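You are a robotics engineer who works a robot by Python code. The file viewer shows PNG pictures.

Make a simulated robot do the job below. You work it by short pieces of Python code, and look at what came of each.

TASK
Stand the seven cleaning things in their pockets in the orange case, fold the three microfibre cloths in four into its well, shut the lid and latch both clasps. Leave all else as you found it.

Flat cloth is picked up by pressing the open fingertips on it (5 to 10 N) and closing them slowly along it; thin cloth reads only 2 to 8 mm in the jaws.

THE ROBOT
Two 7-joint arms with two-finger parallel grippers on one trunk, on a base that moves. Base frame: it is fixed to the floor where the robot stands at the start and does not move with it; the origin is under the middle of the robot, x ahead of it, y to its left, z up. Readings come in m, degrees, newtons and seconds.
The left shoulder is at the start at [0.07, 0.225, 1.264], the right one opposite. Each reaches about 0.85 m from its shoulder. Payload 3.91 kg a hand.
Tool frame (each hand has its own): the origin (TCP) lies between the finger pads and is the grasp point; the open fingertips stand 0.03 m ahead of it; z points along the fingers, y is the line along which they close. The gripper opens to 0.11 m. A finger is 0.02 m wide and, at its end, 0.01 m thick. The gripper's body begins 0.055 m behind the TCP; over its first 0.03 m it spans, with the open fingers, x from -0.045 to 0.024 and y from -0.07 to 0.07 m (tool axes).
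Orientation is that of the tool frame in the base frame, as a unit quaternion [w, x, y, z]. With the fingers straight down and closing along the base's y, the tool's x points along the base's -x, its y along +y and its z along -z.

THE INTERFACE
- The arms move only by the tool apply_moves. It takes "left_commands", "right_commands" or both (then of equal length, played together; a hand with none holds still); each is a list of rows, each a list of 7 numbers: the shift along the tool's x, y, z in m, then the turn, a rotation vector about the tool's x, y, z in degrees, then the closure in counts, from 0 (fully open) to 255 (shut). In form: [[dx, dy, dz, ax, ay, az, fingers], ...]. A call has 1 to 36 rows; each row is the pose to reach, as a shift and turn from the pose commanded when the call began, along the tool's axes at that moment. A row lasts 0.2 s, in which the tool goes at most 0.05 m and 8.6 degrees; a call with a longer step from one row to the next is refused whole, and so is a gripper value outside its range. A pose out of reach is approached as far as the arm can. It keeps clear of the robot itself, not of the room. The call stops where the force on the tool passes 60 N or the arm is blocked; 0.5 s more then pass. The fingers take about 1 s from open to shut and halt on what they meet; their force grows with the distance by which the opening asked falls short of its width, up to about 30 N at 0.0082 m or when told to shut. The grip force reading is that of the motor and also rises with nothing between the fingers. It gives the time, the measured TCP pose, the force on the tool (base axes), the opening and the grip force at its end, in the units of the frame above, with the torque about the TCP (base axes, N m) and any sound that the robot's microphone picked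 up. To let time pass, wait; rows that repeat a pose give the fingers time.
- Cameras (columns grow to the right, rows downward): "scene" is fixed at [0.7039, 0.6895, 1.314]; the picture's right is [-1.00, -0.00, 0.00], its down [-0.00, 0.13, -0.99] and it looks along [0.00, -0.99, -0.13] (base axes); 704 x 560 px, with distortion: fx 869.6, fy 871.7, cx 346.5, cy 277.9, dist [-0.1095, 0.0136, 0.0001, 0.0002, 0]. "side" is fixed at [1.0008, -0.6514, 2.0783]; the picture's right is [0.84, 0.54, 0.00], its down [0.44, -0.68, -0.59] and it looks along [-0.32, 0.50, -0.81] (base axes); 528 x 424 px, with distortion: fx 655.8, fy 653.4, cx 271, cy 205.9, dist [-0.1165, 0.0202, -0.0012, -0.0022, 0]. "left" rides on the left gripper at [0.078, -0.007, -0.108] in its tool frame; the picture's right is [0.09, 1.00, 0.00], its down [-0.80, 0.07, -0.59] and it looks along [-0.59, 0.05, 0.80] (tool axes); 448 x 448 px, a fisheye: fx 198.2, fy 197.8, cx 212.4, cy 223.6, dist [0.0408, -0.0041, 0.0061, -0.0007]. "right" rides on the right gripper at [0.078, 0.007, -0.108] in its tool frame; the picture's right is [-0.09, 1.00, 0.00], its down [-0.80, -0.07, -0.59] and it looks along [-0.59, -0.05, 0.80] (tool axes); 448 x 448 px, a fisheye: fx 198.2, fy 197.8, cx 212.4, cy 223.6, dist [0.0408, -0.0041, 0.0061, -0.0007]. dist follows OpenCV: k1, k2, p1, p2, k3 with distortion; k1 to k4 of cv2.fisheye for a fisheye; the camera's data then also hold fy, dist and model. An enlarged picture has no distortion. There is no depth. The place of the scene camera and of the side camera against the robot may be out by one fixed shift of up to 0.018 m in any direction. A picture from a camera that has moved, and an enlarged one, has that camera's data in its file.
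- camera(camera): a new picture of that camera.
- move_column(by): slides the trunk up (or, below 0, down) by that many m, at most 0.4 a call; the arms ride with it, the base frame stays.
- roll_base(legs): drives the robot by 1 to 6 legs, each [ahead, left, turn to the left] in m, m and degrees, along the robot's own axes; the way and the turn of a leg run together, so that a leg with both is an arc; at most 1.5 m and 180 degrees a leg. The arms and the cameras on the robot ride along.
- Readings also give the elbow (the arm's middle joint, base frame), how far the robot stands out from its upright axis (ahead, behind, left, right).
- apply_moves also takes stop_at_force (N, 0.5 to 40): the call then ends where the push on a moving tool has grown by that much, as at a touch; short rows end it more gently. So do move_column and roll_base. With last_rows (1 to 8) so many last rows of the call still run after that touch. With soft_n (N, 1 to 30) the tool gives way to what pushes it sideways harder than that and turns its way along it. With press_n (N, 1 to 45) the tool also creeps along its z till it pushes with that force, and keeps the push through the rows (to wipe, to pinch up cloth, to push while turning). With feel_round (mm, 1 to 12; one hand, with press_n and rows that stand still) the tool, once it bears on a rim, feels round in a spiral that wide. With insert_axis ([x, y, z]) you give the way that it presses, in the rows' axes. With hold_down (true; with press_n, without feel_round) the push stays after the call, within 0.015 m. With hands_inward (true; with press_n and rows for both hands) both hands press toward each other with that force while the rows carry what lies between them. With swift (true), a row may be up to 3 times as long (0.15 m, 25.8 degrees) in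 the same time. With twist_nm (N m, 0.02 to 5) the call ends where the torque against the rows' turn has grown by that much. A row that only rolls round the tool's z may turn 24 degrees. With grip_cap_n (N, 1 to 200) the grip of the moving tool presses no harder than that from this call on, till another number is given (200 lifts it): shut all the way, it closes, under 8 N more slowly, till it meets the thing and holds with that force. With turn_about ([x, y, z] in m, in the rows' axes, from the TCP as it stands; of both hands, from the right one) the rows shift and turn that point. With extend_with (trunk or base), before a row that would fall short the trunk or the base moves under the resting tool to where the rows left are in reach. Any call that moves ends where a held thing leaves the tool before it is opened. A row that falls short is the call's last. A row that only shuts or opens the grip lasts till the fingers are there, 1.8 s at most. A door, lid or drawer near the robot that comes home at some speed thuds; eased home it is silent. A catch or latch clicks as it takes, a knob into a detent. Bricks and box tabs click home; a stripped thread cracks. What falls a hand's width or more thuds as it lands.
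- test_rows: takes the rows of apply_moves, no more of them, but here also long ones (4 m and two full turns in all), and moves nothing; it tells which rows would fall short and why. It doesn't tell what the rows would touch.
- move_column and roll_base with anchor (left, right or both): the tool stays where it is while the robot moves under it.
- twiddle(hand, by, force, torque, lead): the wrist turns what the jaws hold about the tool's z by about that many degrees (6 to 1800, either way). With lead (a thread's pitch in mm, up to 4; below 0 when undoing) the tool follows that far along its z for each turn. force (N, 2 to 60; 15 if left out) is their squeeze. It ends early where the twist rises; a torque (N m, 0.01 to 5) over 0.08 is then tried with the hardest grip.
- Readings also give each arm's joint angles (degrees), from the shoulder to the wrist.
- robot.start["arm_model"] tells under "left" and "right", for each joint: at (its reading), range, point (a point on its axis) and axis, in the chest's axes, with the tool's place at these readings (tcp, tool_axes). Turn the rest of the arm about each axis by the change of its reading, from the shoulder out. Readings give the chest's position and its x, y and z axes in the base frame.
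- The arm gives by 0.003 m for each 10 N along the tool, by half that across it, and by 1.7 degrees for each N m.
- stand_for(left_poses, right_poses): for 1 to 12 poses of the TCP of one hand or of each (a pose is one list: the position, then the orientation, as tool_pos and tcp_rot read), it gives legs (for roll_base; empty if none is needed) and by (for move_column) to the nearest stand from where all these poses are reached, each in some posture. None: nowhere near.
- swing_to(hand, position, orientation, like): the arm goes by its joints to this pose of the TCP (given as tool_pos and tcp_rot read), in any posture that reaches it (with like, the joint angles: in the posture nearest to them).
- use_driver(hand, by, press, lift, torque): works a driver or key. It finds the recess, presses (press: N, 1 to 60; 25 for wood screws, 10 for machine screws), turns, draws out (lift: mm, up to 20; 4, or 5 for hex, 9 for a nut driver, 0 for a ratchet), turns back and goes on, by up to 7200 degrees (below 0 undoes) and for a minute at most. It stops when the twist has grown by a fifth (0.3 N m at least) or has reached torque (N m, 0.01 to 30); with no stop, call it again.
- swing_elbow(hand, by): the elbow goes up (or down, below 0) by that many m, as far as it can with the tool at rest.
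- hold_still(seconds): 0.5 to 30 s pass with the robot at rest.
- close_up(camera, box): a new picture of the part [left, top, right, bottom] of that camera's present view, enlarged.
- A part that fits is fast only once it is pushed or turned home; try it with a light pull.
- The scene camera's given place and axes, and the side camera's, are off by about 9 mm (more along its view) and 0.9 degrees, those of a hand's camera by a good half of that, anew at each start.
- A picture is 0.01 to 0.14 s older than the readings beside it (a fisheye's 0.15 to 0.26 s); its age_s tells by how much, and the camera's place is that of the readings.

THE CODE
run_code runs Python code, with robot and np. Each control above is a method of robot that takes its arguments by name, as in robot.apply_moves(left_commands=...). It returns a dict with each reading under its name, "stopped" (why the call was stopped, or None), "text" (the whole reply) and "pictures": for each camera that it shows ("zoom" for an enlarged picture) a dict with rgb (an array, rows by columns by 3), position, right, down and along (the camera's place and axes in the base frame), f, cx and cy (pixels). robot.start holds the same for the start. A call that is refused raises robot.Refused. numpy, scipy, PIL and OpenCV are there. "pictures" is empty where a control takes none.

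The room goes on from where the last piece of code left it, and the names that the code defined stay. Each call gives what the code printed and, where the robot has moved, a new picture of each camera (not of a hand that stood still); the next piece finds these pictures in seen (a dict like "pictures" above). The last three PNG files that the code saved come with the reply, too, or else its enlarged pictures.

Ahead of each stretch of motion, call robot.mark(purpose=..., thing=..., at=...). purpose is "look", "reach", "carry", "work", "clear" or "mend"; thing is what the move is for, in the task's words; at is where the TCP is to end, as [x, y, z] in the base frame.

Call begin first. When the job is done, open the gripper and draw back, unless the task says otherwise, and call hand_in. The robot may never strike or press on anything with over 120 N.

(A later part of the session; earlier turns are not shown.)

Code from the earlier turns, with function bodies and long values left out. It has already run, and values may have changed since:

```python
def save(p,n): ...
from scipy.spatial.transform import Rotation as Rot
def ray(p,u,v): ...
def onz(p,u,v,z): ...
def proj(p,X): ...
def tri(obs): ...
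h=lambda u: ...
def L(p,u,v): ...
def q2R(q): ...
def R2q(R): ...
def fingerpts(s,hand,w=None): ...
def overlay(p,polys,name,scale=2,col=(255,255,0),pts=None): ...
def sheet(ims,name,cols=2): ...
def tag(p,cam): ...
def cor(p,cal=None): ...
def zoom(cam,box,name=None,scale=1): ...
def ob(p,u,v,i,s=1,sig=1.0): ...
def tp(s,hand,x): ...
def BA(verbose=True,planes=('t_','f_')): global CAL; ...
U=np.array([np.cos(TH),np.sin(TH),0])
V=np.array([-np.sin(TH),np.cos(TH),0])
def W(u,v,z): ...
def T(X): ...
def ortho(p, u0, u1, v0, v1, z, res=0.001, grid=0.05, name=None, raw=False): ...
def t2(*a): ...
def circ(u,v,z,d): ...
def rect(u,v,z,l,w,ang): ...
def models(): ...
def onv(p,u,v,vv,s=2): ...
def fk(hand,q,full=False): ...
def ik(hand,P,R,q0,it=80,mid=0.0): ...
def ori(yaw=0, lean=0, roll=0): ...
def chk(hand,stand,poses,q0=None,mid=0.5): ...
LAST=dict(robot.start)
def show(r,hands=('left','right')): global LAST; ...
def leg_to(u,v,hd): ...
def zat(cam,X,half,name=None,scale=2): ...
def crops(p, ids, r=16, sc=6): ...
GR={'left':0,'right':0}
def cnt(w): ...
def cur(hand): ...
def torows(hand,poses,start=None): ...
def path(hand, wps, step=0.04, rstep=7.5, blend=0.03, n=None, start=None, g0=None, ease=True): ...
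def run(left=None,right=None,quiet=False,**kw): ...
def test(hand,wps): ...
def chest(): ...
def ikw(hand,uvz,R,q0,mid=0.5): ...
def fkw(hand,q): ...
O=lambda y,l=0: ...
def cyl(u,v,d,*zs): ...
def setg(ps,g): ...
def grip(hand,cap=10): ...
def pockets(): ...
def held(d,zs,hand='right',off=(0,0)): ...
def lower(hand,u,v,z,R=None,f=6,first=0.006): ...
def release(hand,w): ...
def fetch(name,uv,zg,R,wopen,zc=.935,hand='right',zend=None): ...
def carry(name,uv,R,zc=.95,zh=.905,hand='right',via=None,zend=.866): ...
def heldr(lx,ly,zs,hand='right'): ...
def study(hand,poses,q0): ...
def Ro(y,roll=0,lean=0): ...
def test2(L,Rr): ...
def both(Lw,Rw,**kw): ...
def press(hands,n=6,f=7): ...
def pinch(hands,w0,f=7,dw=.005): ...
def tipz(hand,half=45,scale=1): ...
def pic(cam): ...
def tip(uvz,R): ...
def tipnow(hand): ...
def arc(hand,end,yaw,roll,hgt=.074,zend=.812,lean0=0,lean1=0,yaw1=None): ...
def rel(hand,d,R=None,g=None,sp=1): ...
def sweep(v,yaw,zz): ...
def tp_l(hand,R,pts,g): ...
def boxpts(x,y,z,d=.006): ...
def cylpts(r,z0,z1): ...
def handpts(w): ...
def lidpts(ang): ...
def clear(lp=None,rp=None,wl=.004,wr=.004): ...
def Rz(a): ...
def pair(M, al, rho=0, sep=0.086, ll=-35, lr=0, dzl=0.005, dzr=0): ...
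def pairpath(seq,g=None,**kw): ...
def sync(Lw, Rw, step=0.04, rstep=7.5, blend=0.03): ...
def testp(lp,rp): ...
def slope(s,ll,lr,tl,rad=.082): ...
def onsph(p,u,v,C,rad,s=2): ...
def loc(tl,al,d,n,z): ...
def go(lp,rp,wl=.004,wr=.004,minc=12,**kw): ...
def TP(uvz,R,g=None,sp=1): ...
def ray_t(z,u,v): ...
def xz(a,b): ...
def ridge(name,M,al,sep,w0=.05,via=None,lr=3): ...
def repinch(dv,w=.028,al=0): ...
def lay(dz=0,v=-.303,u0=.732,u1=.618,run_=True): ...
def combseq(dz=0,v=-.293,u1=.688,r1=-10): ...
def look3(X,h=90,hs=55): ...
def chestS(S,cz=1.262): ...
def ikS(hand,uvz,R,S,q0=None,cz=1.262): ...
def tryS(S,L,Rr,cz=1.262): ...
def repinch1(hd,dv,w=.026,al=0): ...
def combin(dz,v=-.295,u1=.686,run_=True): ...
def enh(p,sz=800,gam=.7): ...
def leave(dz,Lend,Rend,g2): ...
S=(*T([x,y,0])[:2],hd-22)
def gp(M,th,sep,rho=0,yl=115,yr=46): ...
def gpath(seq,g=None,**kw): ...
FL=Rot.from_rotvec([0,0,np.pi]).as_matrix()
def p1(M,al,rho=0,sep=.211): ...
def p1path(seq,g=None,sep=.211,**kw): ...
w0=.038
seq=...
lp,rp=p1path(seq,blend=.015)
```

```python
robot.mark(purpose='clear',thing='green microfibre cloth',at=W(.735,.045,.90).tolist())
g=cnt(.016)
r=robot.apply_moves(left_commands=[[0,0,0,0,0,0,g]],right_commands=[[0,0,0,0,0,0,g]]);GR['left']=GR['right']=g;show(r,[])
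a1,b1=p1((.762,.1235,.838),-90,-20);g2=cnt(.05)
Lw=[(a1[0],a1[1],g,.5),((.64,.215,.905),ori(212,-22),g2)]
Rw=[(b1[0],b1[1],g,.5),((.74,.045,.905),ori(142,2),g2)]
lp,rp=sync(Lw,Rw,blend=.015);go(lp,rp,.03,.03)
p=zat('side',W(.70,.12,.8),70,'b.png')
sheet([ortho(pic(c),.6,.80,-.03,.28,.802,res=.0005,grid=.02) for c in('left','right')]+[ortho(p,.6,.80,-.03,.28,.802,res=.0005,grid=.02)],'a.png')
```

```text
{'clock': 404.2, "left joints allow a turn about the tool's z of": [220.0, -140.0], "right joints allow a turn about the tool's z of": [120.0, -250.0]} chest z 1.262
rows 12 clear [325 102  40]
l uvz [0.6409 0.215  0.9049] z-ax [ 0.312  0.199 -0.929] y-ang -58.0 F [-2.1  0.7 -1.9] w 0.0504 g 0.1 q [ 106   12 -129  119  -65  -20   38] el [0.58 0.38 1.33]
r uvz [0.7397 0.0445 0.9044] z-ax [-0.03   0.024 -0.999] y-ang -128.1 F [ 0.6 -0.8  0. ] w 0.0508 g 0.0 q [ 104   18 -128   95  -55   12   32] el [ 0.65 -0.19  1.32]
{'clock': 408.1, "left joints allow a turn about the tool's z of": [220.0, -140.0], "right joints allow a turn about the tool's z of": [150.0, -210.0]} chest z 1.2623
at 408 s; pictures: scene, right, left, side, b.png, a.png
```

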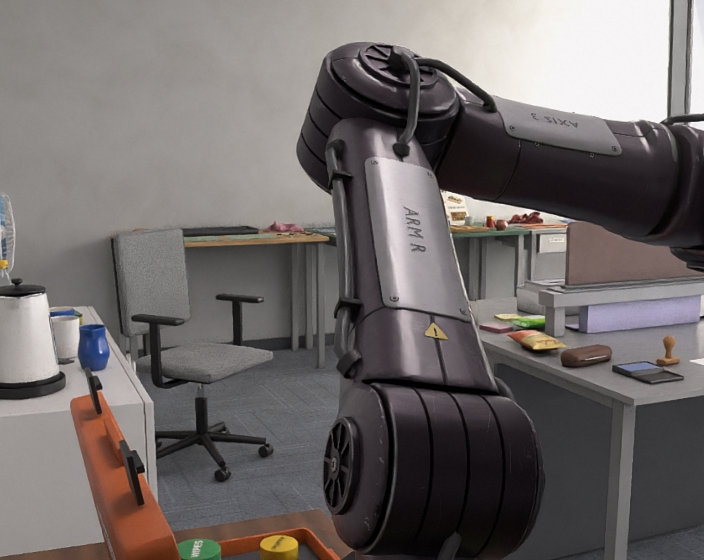

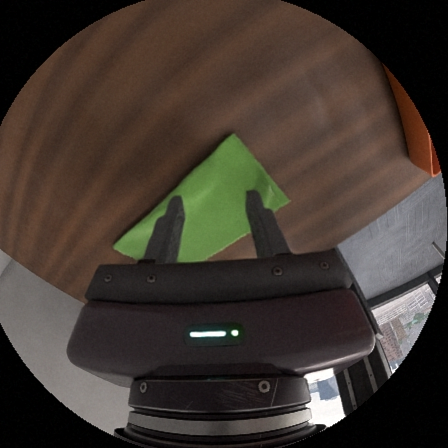

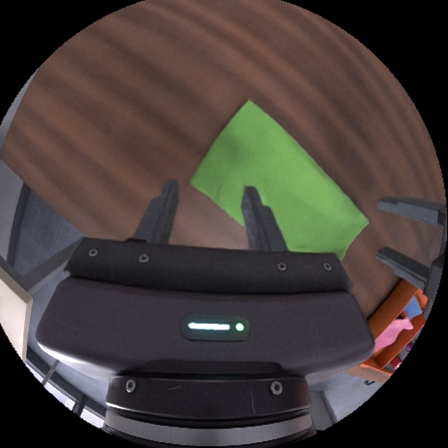

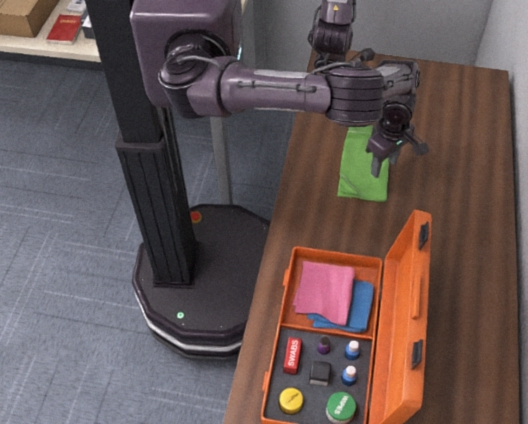

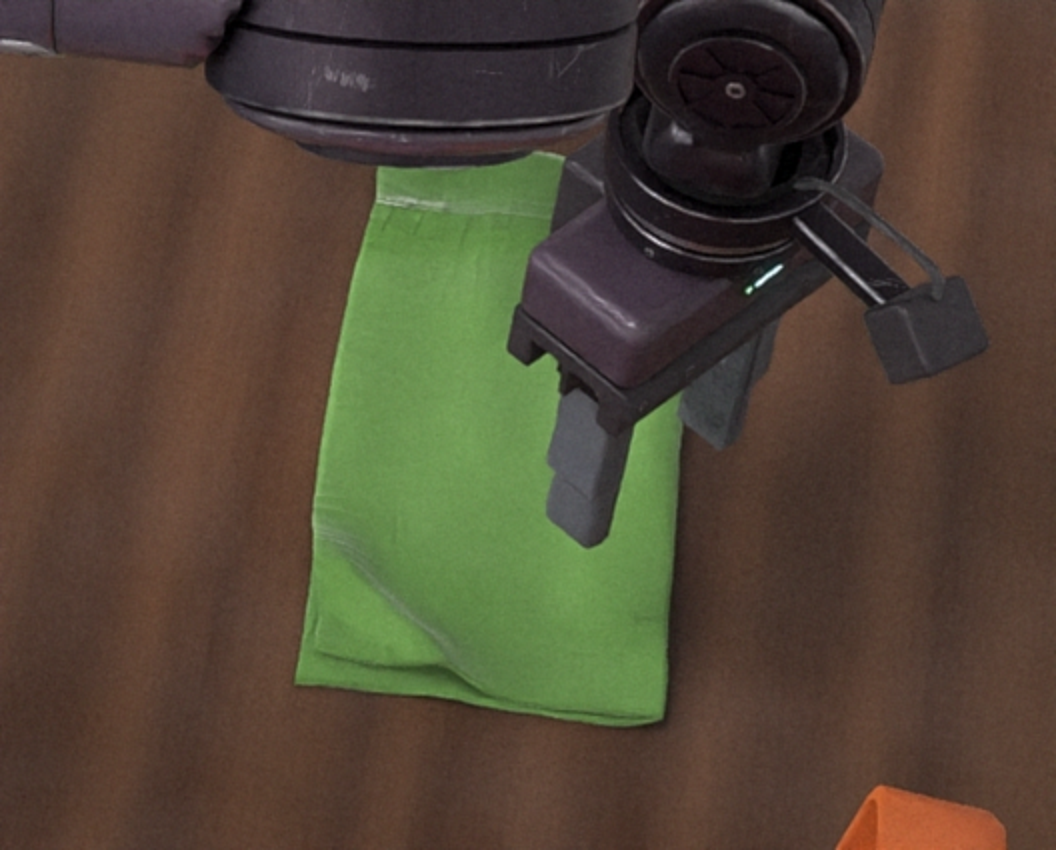

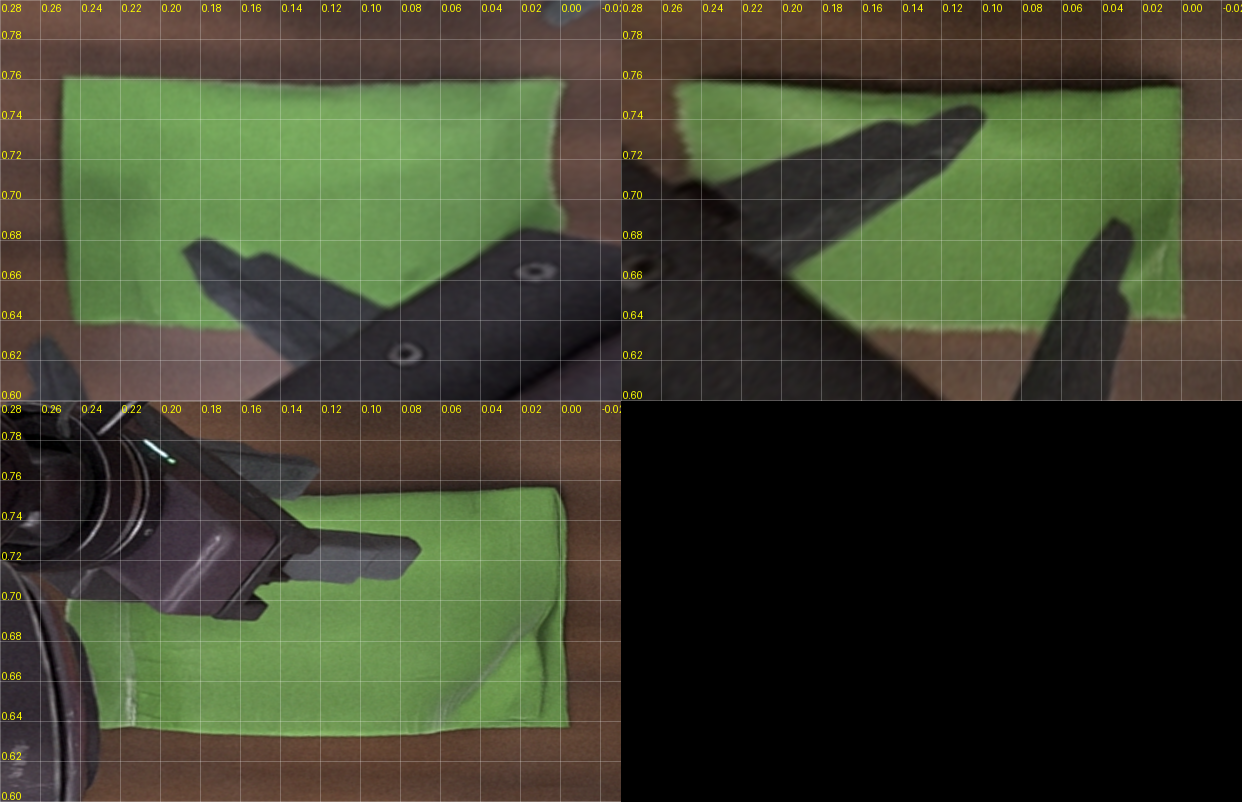

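```python
M=(.697,.119);w0=.05;g=cnt(w0)
a,b=pair((*M,.803),0,0,sep=.089,lr=3)
Lw=[(a[0]+[-.012,.035,.05],ori(192,-31),g),(a[0]+[-.005,0,.025],a[1],None),(a[0]+[0,0,.003],a[1],None,.4)]
Rw=[(b[0]+[.004,-.03,.05],ori(168,2),g),(b[0]+[.002,0,.025],b[1],None),(b[0]+[0,0,.003],b[1],None,.4)]
robot.mark(purpose='reach',thing='green microfibre cloth',at=W(*b[0]).tolist())
lp,rp=sync(Lw,Rw,blend=.02);go(lp,rp,w0,w0)
press(['left','right'],4,7)
robot.mark(purpose='work',thing='green microfibre cloth',at=LAST['right_tool_pos'])
pinch(['left','right'],w0,7,.013)
print(tipnow('left'),tipnow('right'))
sheet([tipz('left',60),tipz('right',32)],'a.png')
zat('side',W(*M,.8),50,'b.png');
```

```text
rows 8 clear [245 162  30]
l uvz [0.6358 0.1189 0.8355] z-ax [ 0.574 -0.004 -0.819] y-ang -90.0 F [-2.2 -1.1 -1.7] w 0.0504 g 0.0 q [  91   -2 -133  111  -57  -48   14] el [0.6  0.31 1.25]
r uvz [0.7432 0.1195 0.8361] z-ax [-0.052  0.004 -0.999] y-ang -89.9 F [ 0.6 -0.4 -1.3] w 0.0499 g 0.0 q [  92    2 -127   75  -55   14   -7] el [ 0.65 -0.1   1.26]
{'clock': 410.5, "left joints allow a turn about the tool's z of": [60.0, -360.0], "right joints allow a turn about the tool's z of": [200.0, -180.0]} chest z 1.2609
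l uvz [0.6377 0.1188 0.8326] z-ax [ 0.576 -0.003 -0.817] y-ang -89.9 F [-4.1  0.3  6.1] w 0.0504 g 0.0 q [  90   -2 -133  110  -56  -48   13] el [0.6  0.31 1.25]
r uvz [0.7428 0.1192 0.832 ] z-ax [-0.049  0.001 -0.999] y-ang -89.9 F [-0.2 -1.6  7.7] w 0.0499 g 0.0 q [  91    2 -127   74  -54   14   -8] el [ 0.65 -0.1   1.26]
{'clock': 411.5, "left joints allow a turn about the tool's z of": [60.0, -360.0], "right joints allow a turn about the tool's z of": [200.0, -180.0]} chest z 1.2612
l uvz [0.6395 0.1189 0.8325] z-ax [ 0.582 -0.    -0.813] y-ang -90.0 F [-2.1  0.2  5.3] w 0.0076 g 28.4 q [  90   -2 -133  110  -56  -48   13] el [0.6  0.31 1.25]
r uvz [0.7432 0.1195 0.832 ] z-ax [-0.049 -0.001 -0.999] y-ang -89.9 F [-0.7 -2.1  7.5] w 0.0085 g 23.4 q [  91    2 -127   74  -55   14   -8] el [ 0.65 -0.1   1.26]
{'clock': 415.8, "left joints allow a turn about the tool's z of": [60.0, -360.0], "right joints allow a turn about the tool's z of": [200.0, -180.0]} chest z 1.2609
[0.657  0.1189 0.8081] [0.7417 0.1195 0.802 ]
at 416 s; pictures: scene, right, left, side, a.png, b.png
```

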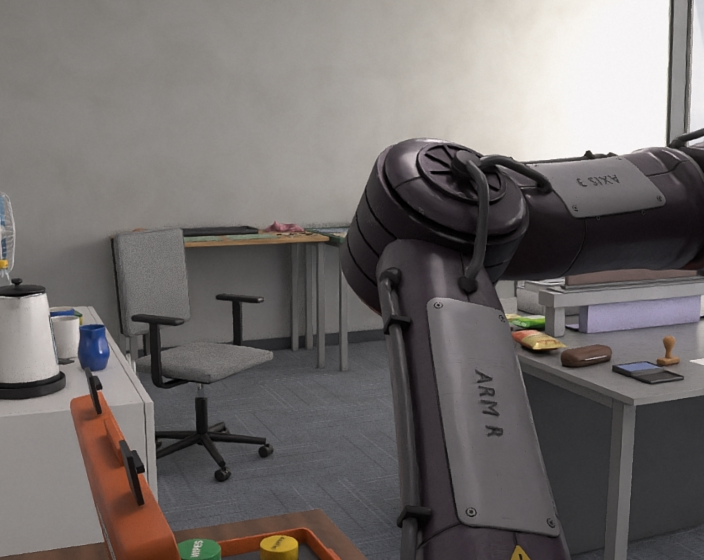

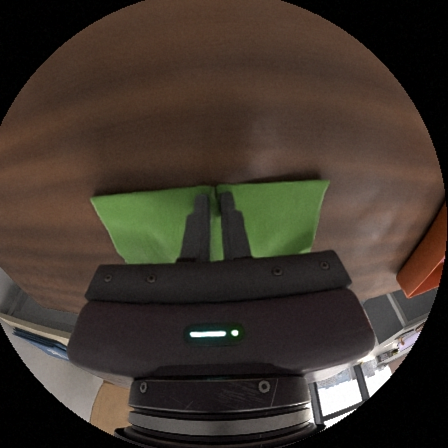

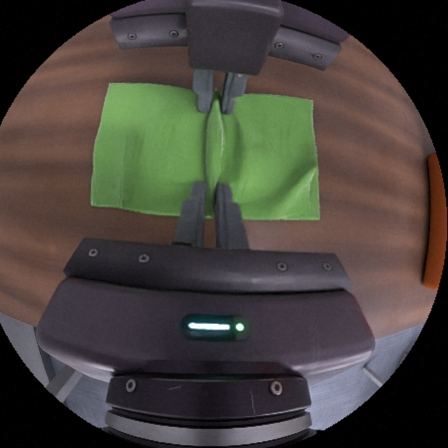

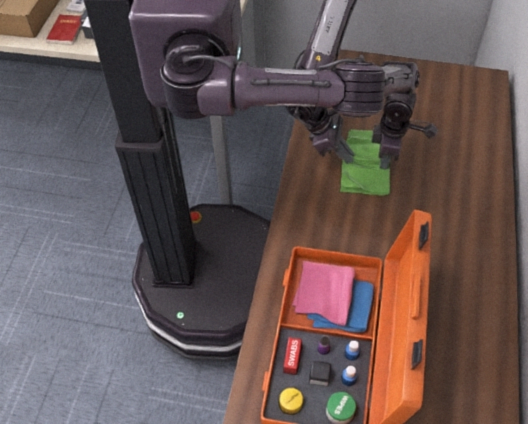

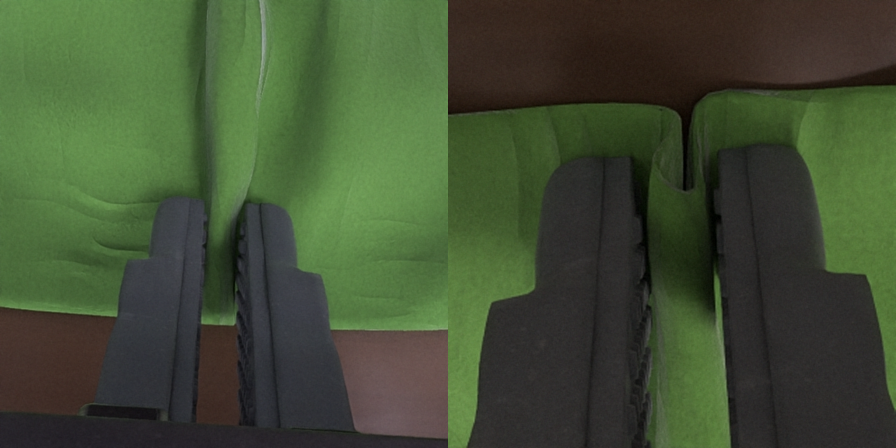

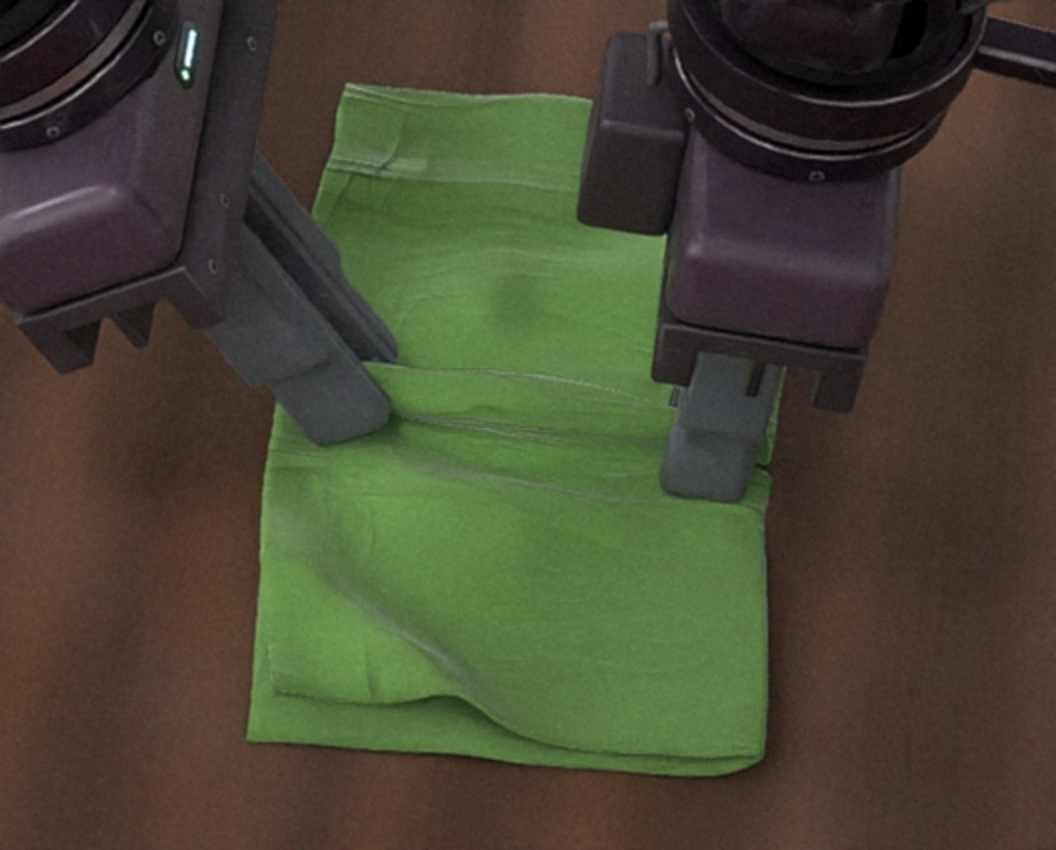

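```python
robot.mark(purpose='mend',thing='green microfibre cloth',at=W(.743,.124,.832).tolist())
repinch(.0048,.027,0)
```

```text
l uvz [0.6379 0.1235 0.8332] z-ax [ 0.575  0.    -0.818] y-ang -90.1 F [-1.3 -1.2 -0.9] w 0.0267 g 0.1 q [  87    3 -130  110  -58  -51    8] el [0.59 0.34 1.24]
r uvz [0.7428 0.1245 0.8325] z-ax [-0.051 -0.    -0.999] y-ang -89.9 F [-0.  -1.4 -0.3] w 0.0265 g 0.1 q [  91    1 -127   73  -55   14   -7] el [ 0.65 -0.1   1.26]
{'clock': 417.4, "left joints allow a turn about the tool's z of": [200.0, -360.0], "right joints allow a turn about the tool's z of": [200.0, -180.0]} chest z 1.264
l uvz [0.639  0.1231 0.8325] z-ax [ 0.577 -0.    -0.817] y-ang -90.1 F [-3.2 -0.4  4.9] w 0.0269 g 0.2 q [  87    3 -130  110  -56  -51    8] el [0.59 0.34 1.24]
r uvz [0.7427 0.1243 0.832 ] z-ax [-0.045  0.    -0.999] y-ang -89.9 F [-0.6 -2.1  8.3] w 0.0265 g 0.1 q [  91    1 -127   72  -55   14   -8] el [ 0.65 -0.1   1.26]
{'clock': 418.6, "left joints allow a turn about the tool's z of": [200.0, -360.0], "right joints allow a turn about the tool's z of": [200.0, -180.0]} chest z 1.2642
l uvz [0.6401 0.1236 0.8324] z-ax [ 0.583 -0.004 -0.812] y-ang -90.0 F [-1.8 -1.7  6.6] w 0.009 g 29.9 q [  87    3 -131  110  -56  -51    7] el [0.59 0.34 1.24]
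r uvz [0.7434 0.1246 0.8321] z-ax [-0.051  0.002 -0.999] y-ang -90.0 F [-1.5 -2.1  7.5] w 0.0076 g 26.6 q [  91    1 -127   72  -55   14   -8] el [ 0.65 -0.1   1.25]
{'clock': 420.9, "left joints allow a turn about the tool's z of": [200.0, -360.0], "right joints allow a turn about the tool's z of": [200.0, -180.0]} chest z 1.264
[0.6576 0.1235 0.808 ] [0.7419 0.1246 0.8021]
at 421 s; pictures: scene, right, left, side, a.png
```

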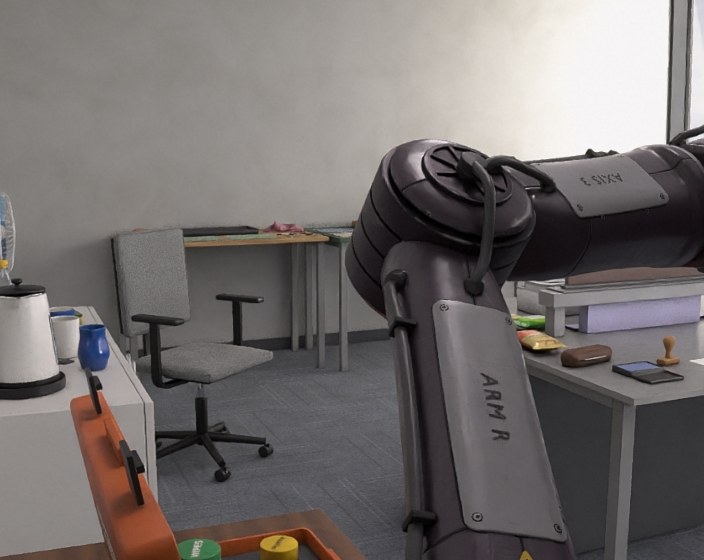

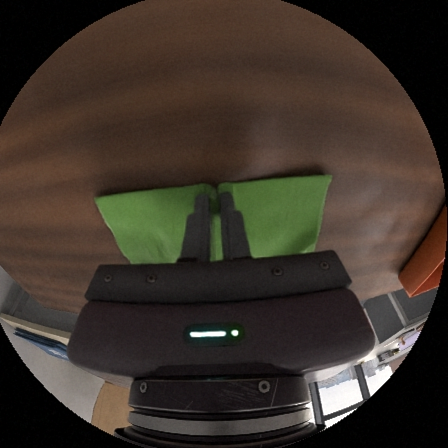

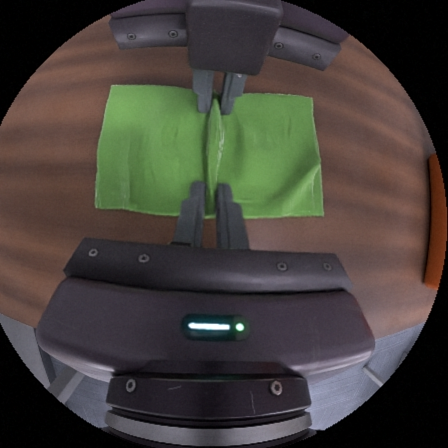

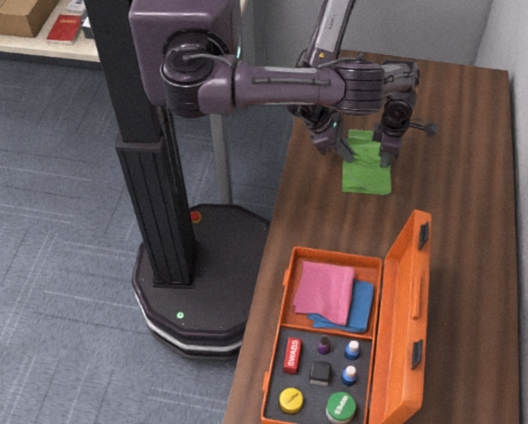

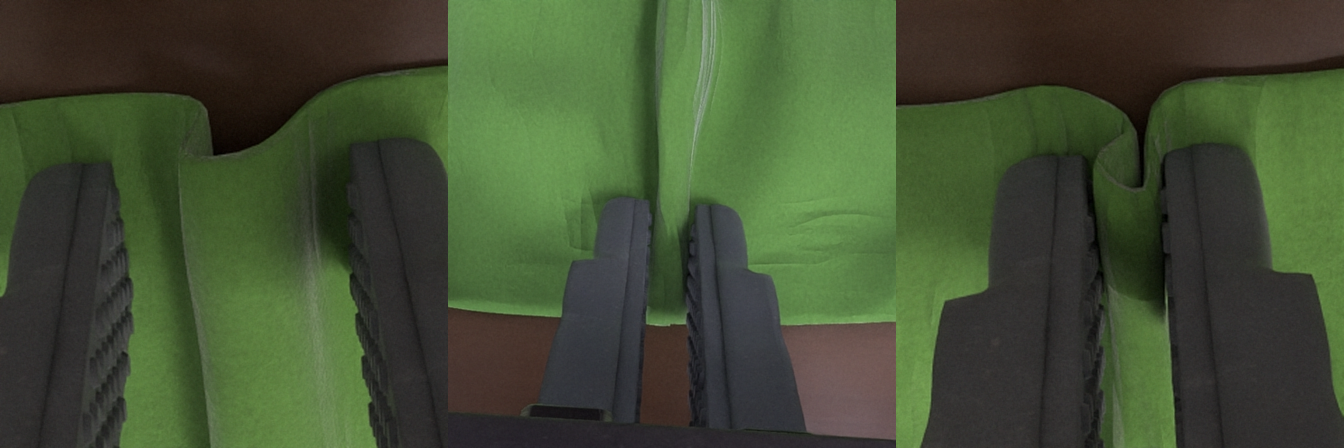

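```python
def repinch1(hd,dv,w=.026,al=0,du=0):
    n=Rz(al)@V;g=cnt(w);p,R=cur(hd);p=p+du*U
    run(**{hd:[(p+[0,0,.003],R,255),(p+[0,0,.005],R,g),(p+[0,0,.005]+n*dv*.5,R,g),(p+[0,0,.005]+n*dv,R,g),(p+[0,0,.005]+n*dv,R,g),(p+[0,0,.003]+n*dv,R,g)]})
    z0=tipz(hd,40);press([hd],3,7);pinch([hd],w,7,.013);print(tipnow('left'),tipnow('right'))
    sheet([z0,tipz(hd,40)],'a.png')
robot.mark(purpose='mend',thing='green microfibre cloth',at=W(.64,.118,.832).tolist())
repinch1('left',-.006,.027,0,-.003)
```

```text
l uvz [0.6373 0.1173 0.8329] z-ax [ 0.577  0.002 -0.817] y-ang -89.6 F [-1.5 -0.3  0.3] w 0.0269 g 0.0 q [  86    2 -129  109  -59  -51    9] el [0.59 0.33 1.23]
{'clock': 422.4, "left joints allow a turn about the tool's z of": [80.0, -360.0]} chest z 1.264
l uvz [0.6381 0.1171 0.8324] z-ax [ 0.578  0.002 -0.816] y-ang -89.6 F [-3.5  0.1  5.8] w 0.0269 g 0.0 q [  86    2 -129  109  -58  -51    9] el [0.59 0.33 1.23]
{'clock': 423.2, "left joints allow a turn about the tool's z of": [80.0, -360.0]} chest z 1.2641
l uvz [0.6392 0.1174 0.8324] z-ax [ 0.585  0.002 -0.811] y-ang -89.7 F [-1.8  0.7  8.9] w 0.0035 g 30.0 q [  86    2 -130  109  -58  -52    9] el [0.59 0.33 1.23]
{'clock': 425.2, "left joints allow a turn about the tool's z of": [80.0, -360.0]} chest z 1.264
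[0.6568 0.1175 0.8081] [0.742  0.1246 0.8021]
at 425 s; pictures: scene, left, side, a.png
```

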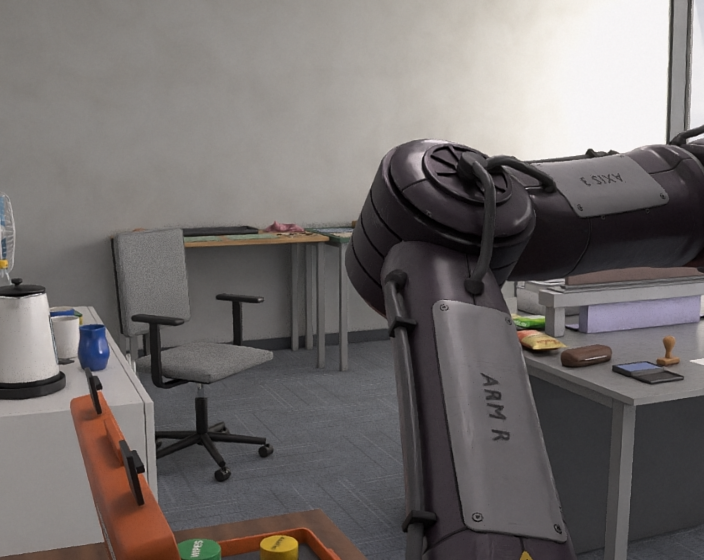

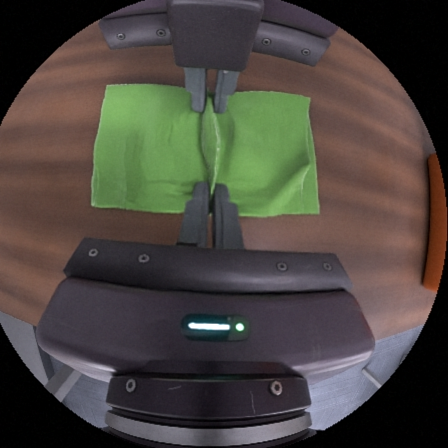

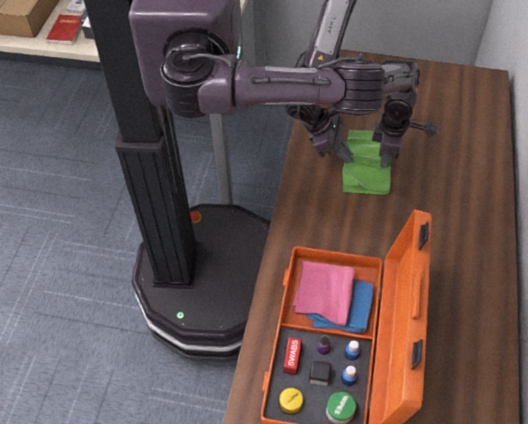

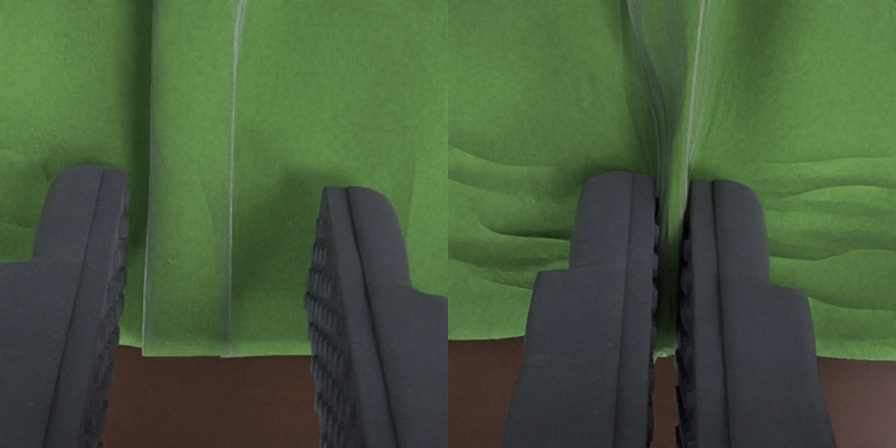

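```python
tl,tr=tipnow('left'),tipnow('right');d=tr-tl
PKW=dict(sep=float(np.hypot(*d[:2]))+.001,lr=3);al=np.degrees(np.arctan2(d[1],d[0]));M=(tl+tr)/2;print(PKW,al,M)
robot.mark(purpose='work',thing='green microfibre cloth',at=W(tr[0],tr[1],.875).tolist())
lp,rp=pairpath([((M[0],M[1],.845),al-2,0,.45)],blend=.01,**PKW);go(lp,rp)
a=zat('left',W(.70,.121,.83),85);c=zat('right',W(.75,.123,.83),55)
sheet([enh(a,850,.85),enh(c,850,.85)],'a.png');zat('side',W(.70,.121,.82),50,'b.png');
```

```text
{'sep': 0.08652519892588921, 'lr': 3} 4.817282373844576 [0.6994 0.121  0.8051]
rows 3 clear [244 251  28]
l uvz [0.6399 0.1186 0.872 ] z-ax [ 0.566  0.023 -0.824] y-ang -87.6 F [-0.9  0.6 -1.5] w 0.0035 g 30.2 q [  89    4 -123  113  -69  -48   16] el [0.59 0.34 1.25]
r uvz [0.7435 0.1226 0.8725] z-ax [-0.051 -0.001 -0.999] y-ang -87.4 F [-0.1 -0.6 -0.9] w 0.0069 g 23.4 q [  96    3 -125   78  -58   15   -9] el [ 0.65 -0.11  1.28]
{'clock': 426.2, "left joints allow a turn about the tool's z of": [120.0, -360.0], "right joints allow a turn about the tool's z of": [190.0, -180.0]} chest z 1.2639
at 426 s; pictures: scene, right, left, side, a.png, b.png
```

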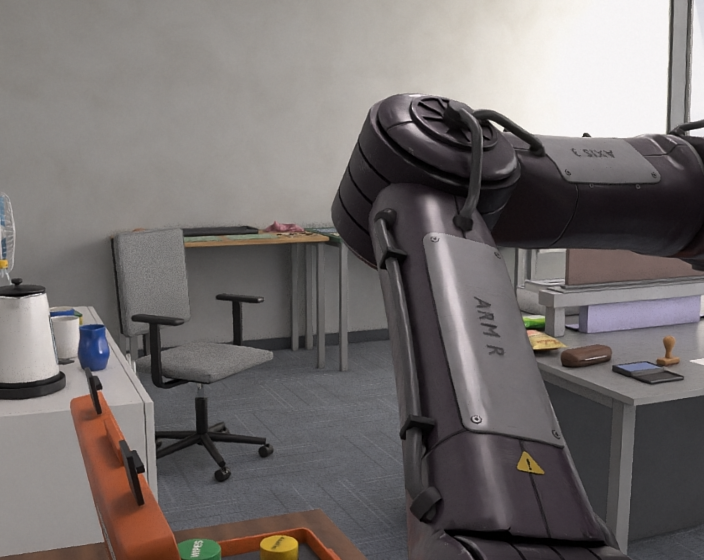

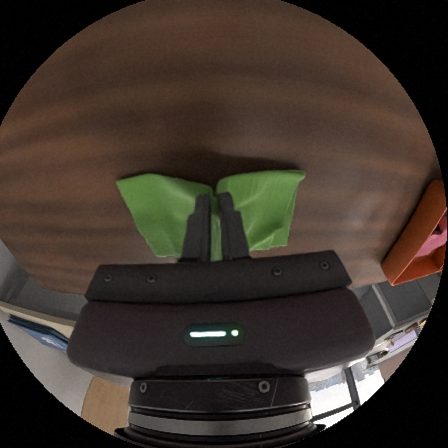

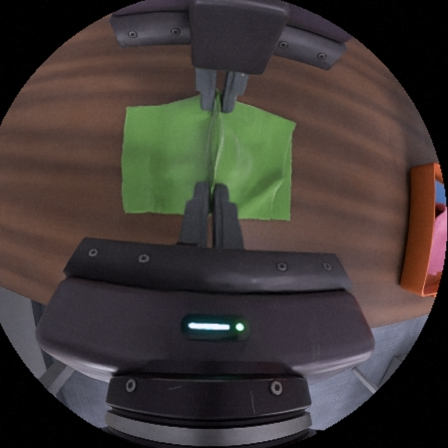

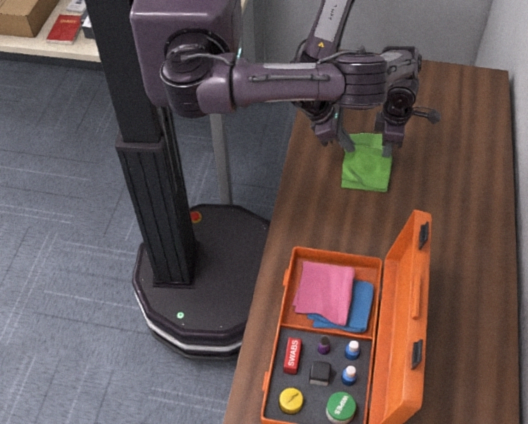

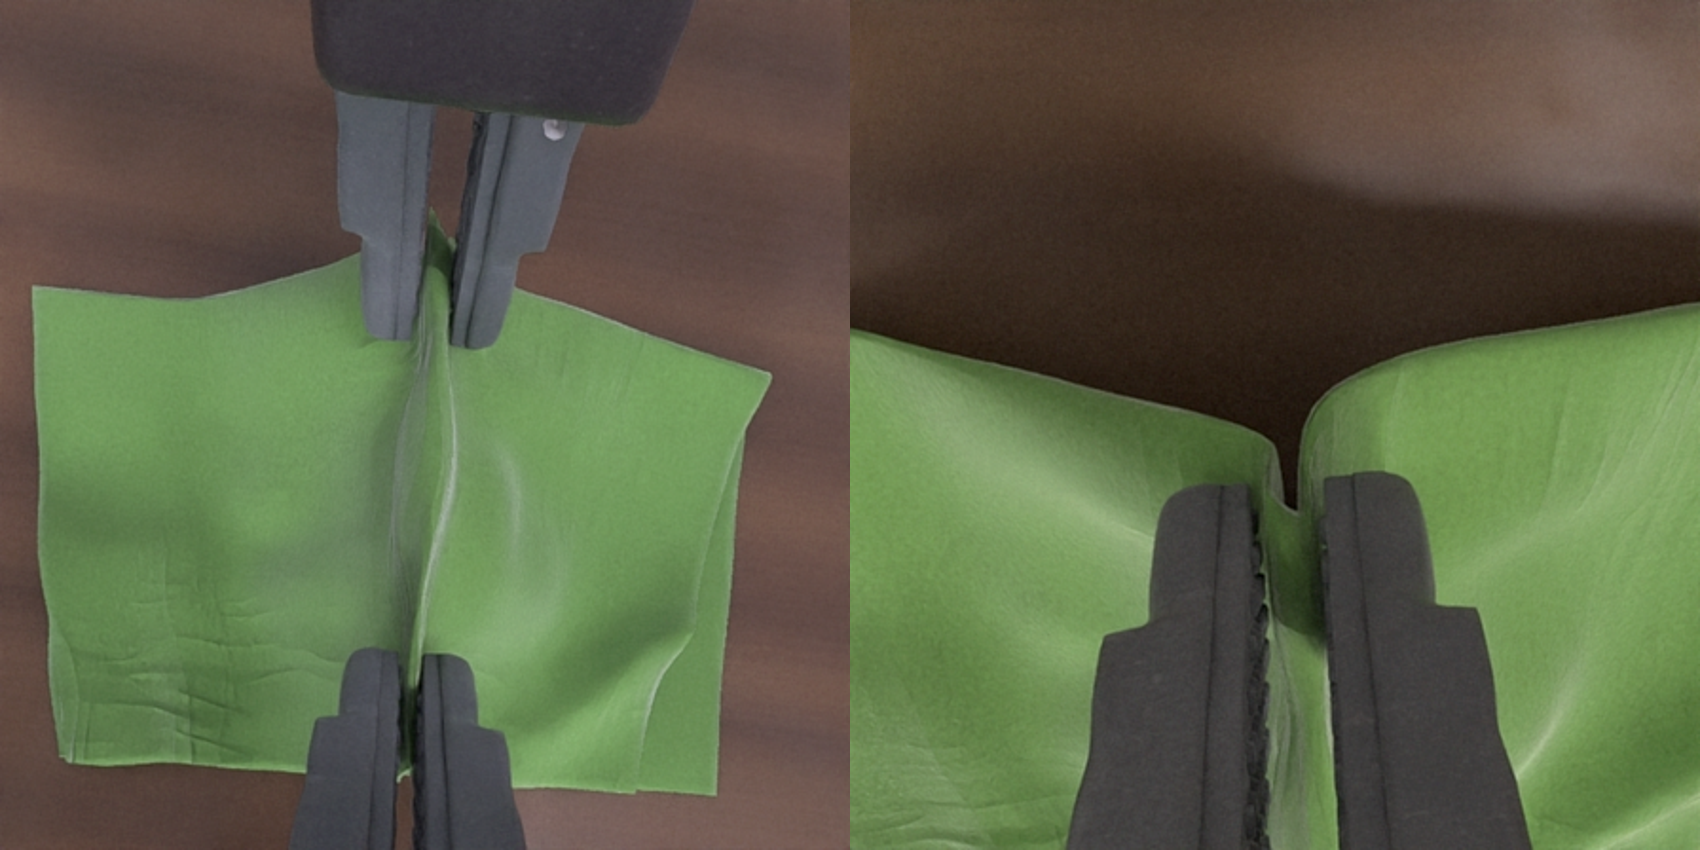

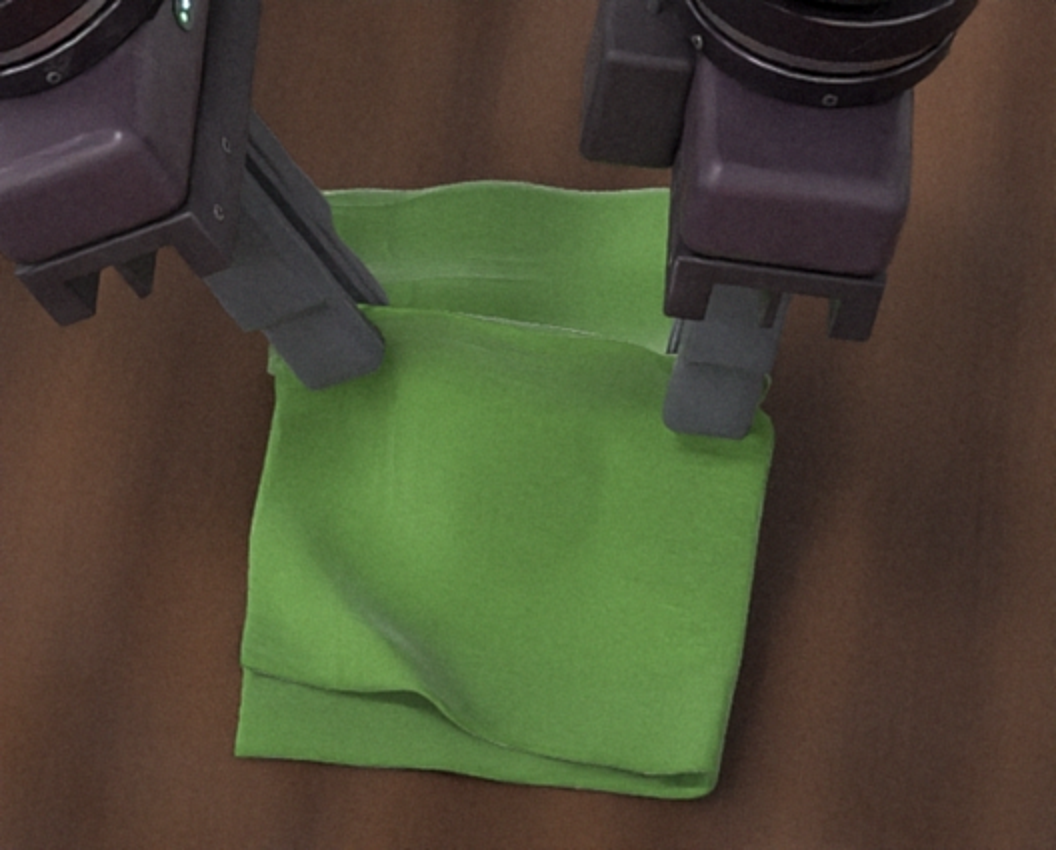

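```python
a=zat('left',W(.638,.119,.85),22);c=zat('side',W(.64,.115,.84),14)
sheet([enh(a,850,.75),enh(c,1000,.75)],'a.png')
ortho(pic('left'),.62,.78,.0,.24,.803,res=.0002,grid=.01,name='b.png');
```

```text
at 426 s; pictures: a.png, b.png
```

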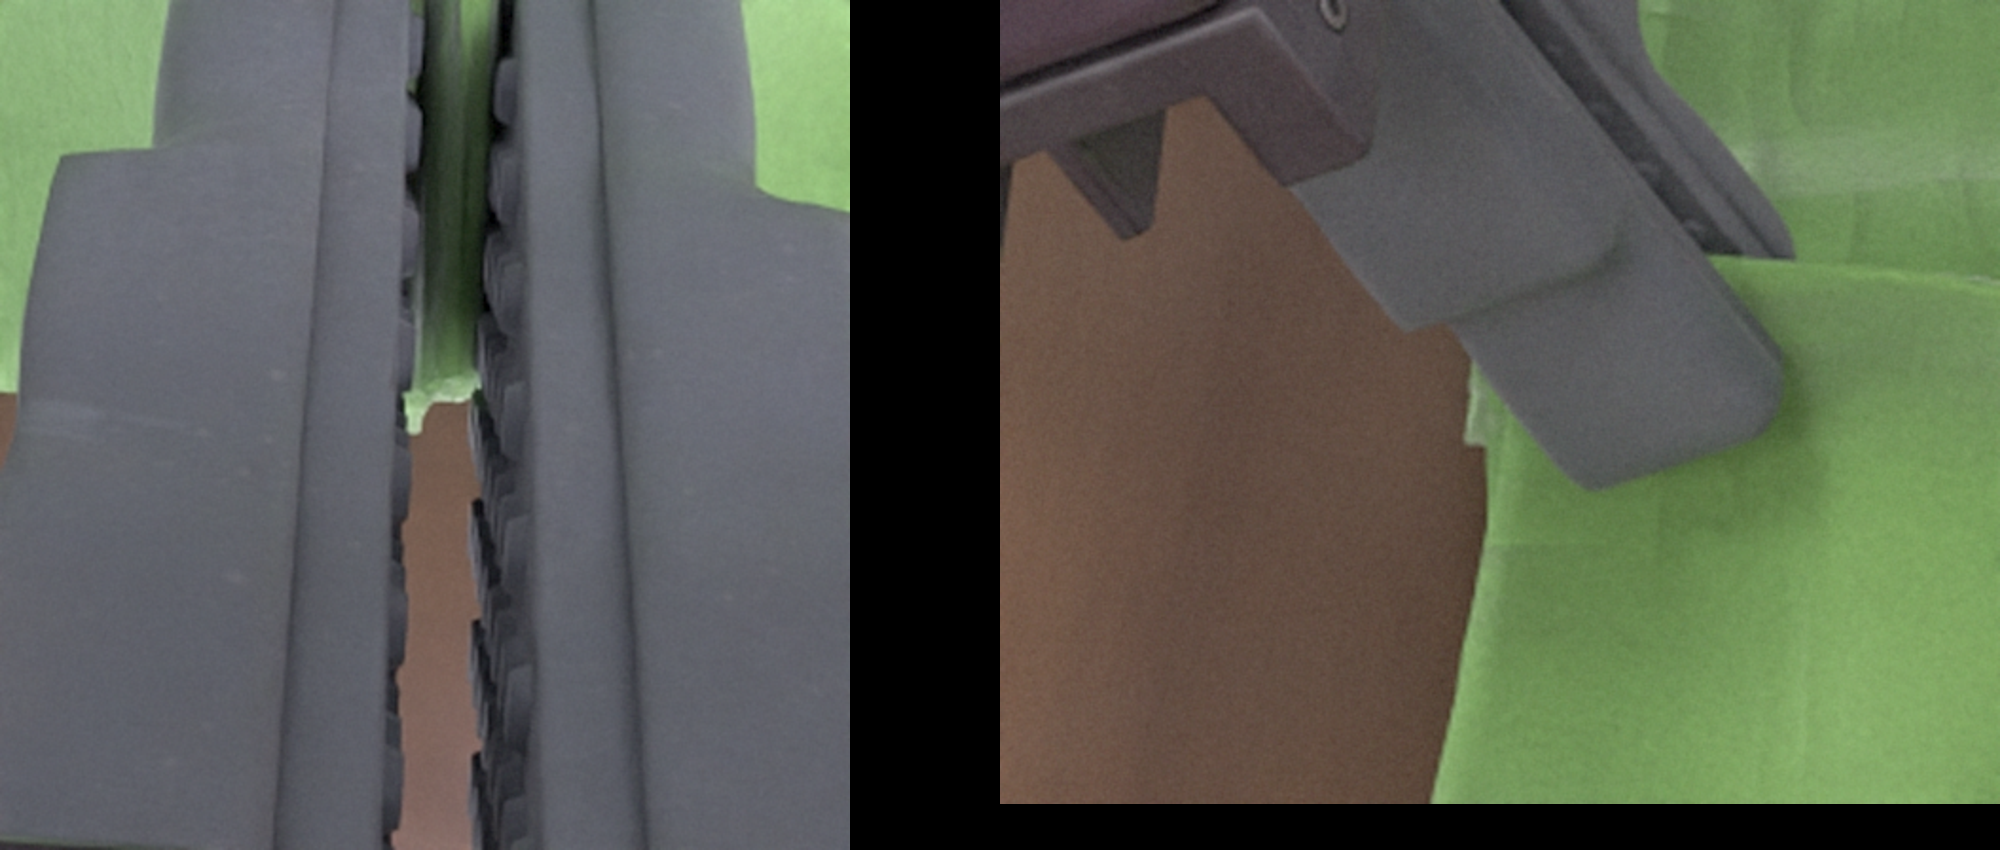

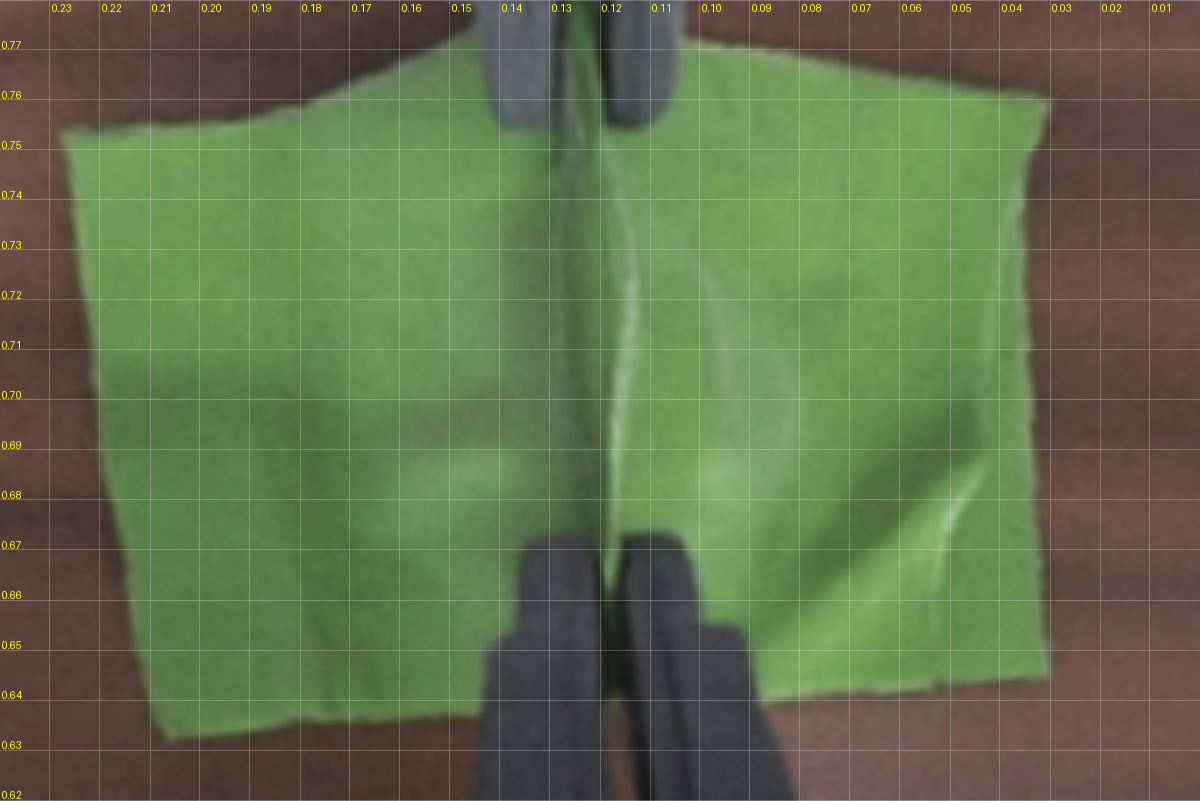

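```python
PKW=dict(sep=.0868,lr=3)
robot.mark(purpose='carry',thing='green microfibre cloth',at=W(.50,-.337,.96).tolist())
c,s=np.cos(np.radians(S[2])),np.sin(np.radians(S[2]))
Mc=(S[0]+.235*c+.09*s,S[1]+.235*s-.09*c,.93);print(Mc)
seq=[((.698,.12,.915),0,0,.6),((.66,.09,.945),-25,-3,.8),(Mc,-90+S[2],-22,.8)]
lp,rp=pairpath(seq,blend=.025,**PKW);go(lp,rp)
X=np.array(Mc)-[0,0,.05]
sheet([enh(zat('left',W(*X),90),800,.85),enh(zat('right',W(*X),90),800,.85)],'a.png');zat('side',W(*X),50,'b.png');
```

```text
(np.float64(0.5033223364748398), np.float64(0.007882023494267976), 0.93)
rows 16 clear [251 162  20]
l uvz [0.5053 0.0678 0.9577] z-ax [-0.231 -0.61  -0.758] y-ang -172.1 F [-1.1 -2.2 -2.3] w 0.0035 g 29.5 q [ 100   33 -125  130  -26    8  -82] el [0.53 0.48 1.3 ]
r uvz [ 0.5213 -0.0358  0.9579] z-ax [-0.375 -0.002 -0.927] y-ang -172.0 F [ 0.2  0.5 -0.1] w 0.0032 g 30.6 q [ 100   44 -114  133  -71   16   88] el [ 0.61 -0.31  1.3 ]
{'clock': 429.9, "left joints allow a turn about the tool's z of": [100.0, -260.0], "right joints allow a turn about the tool's z of": [80.0, -260.0]} chest z 1.2629
at 432 s; pictures: scene, right, left, side, a.png, b.png
```

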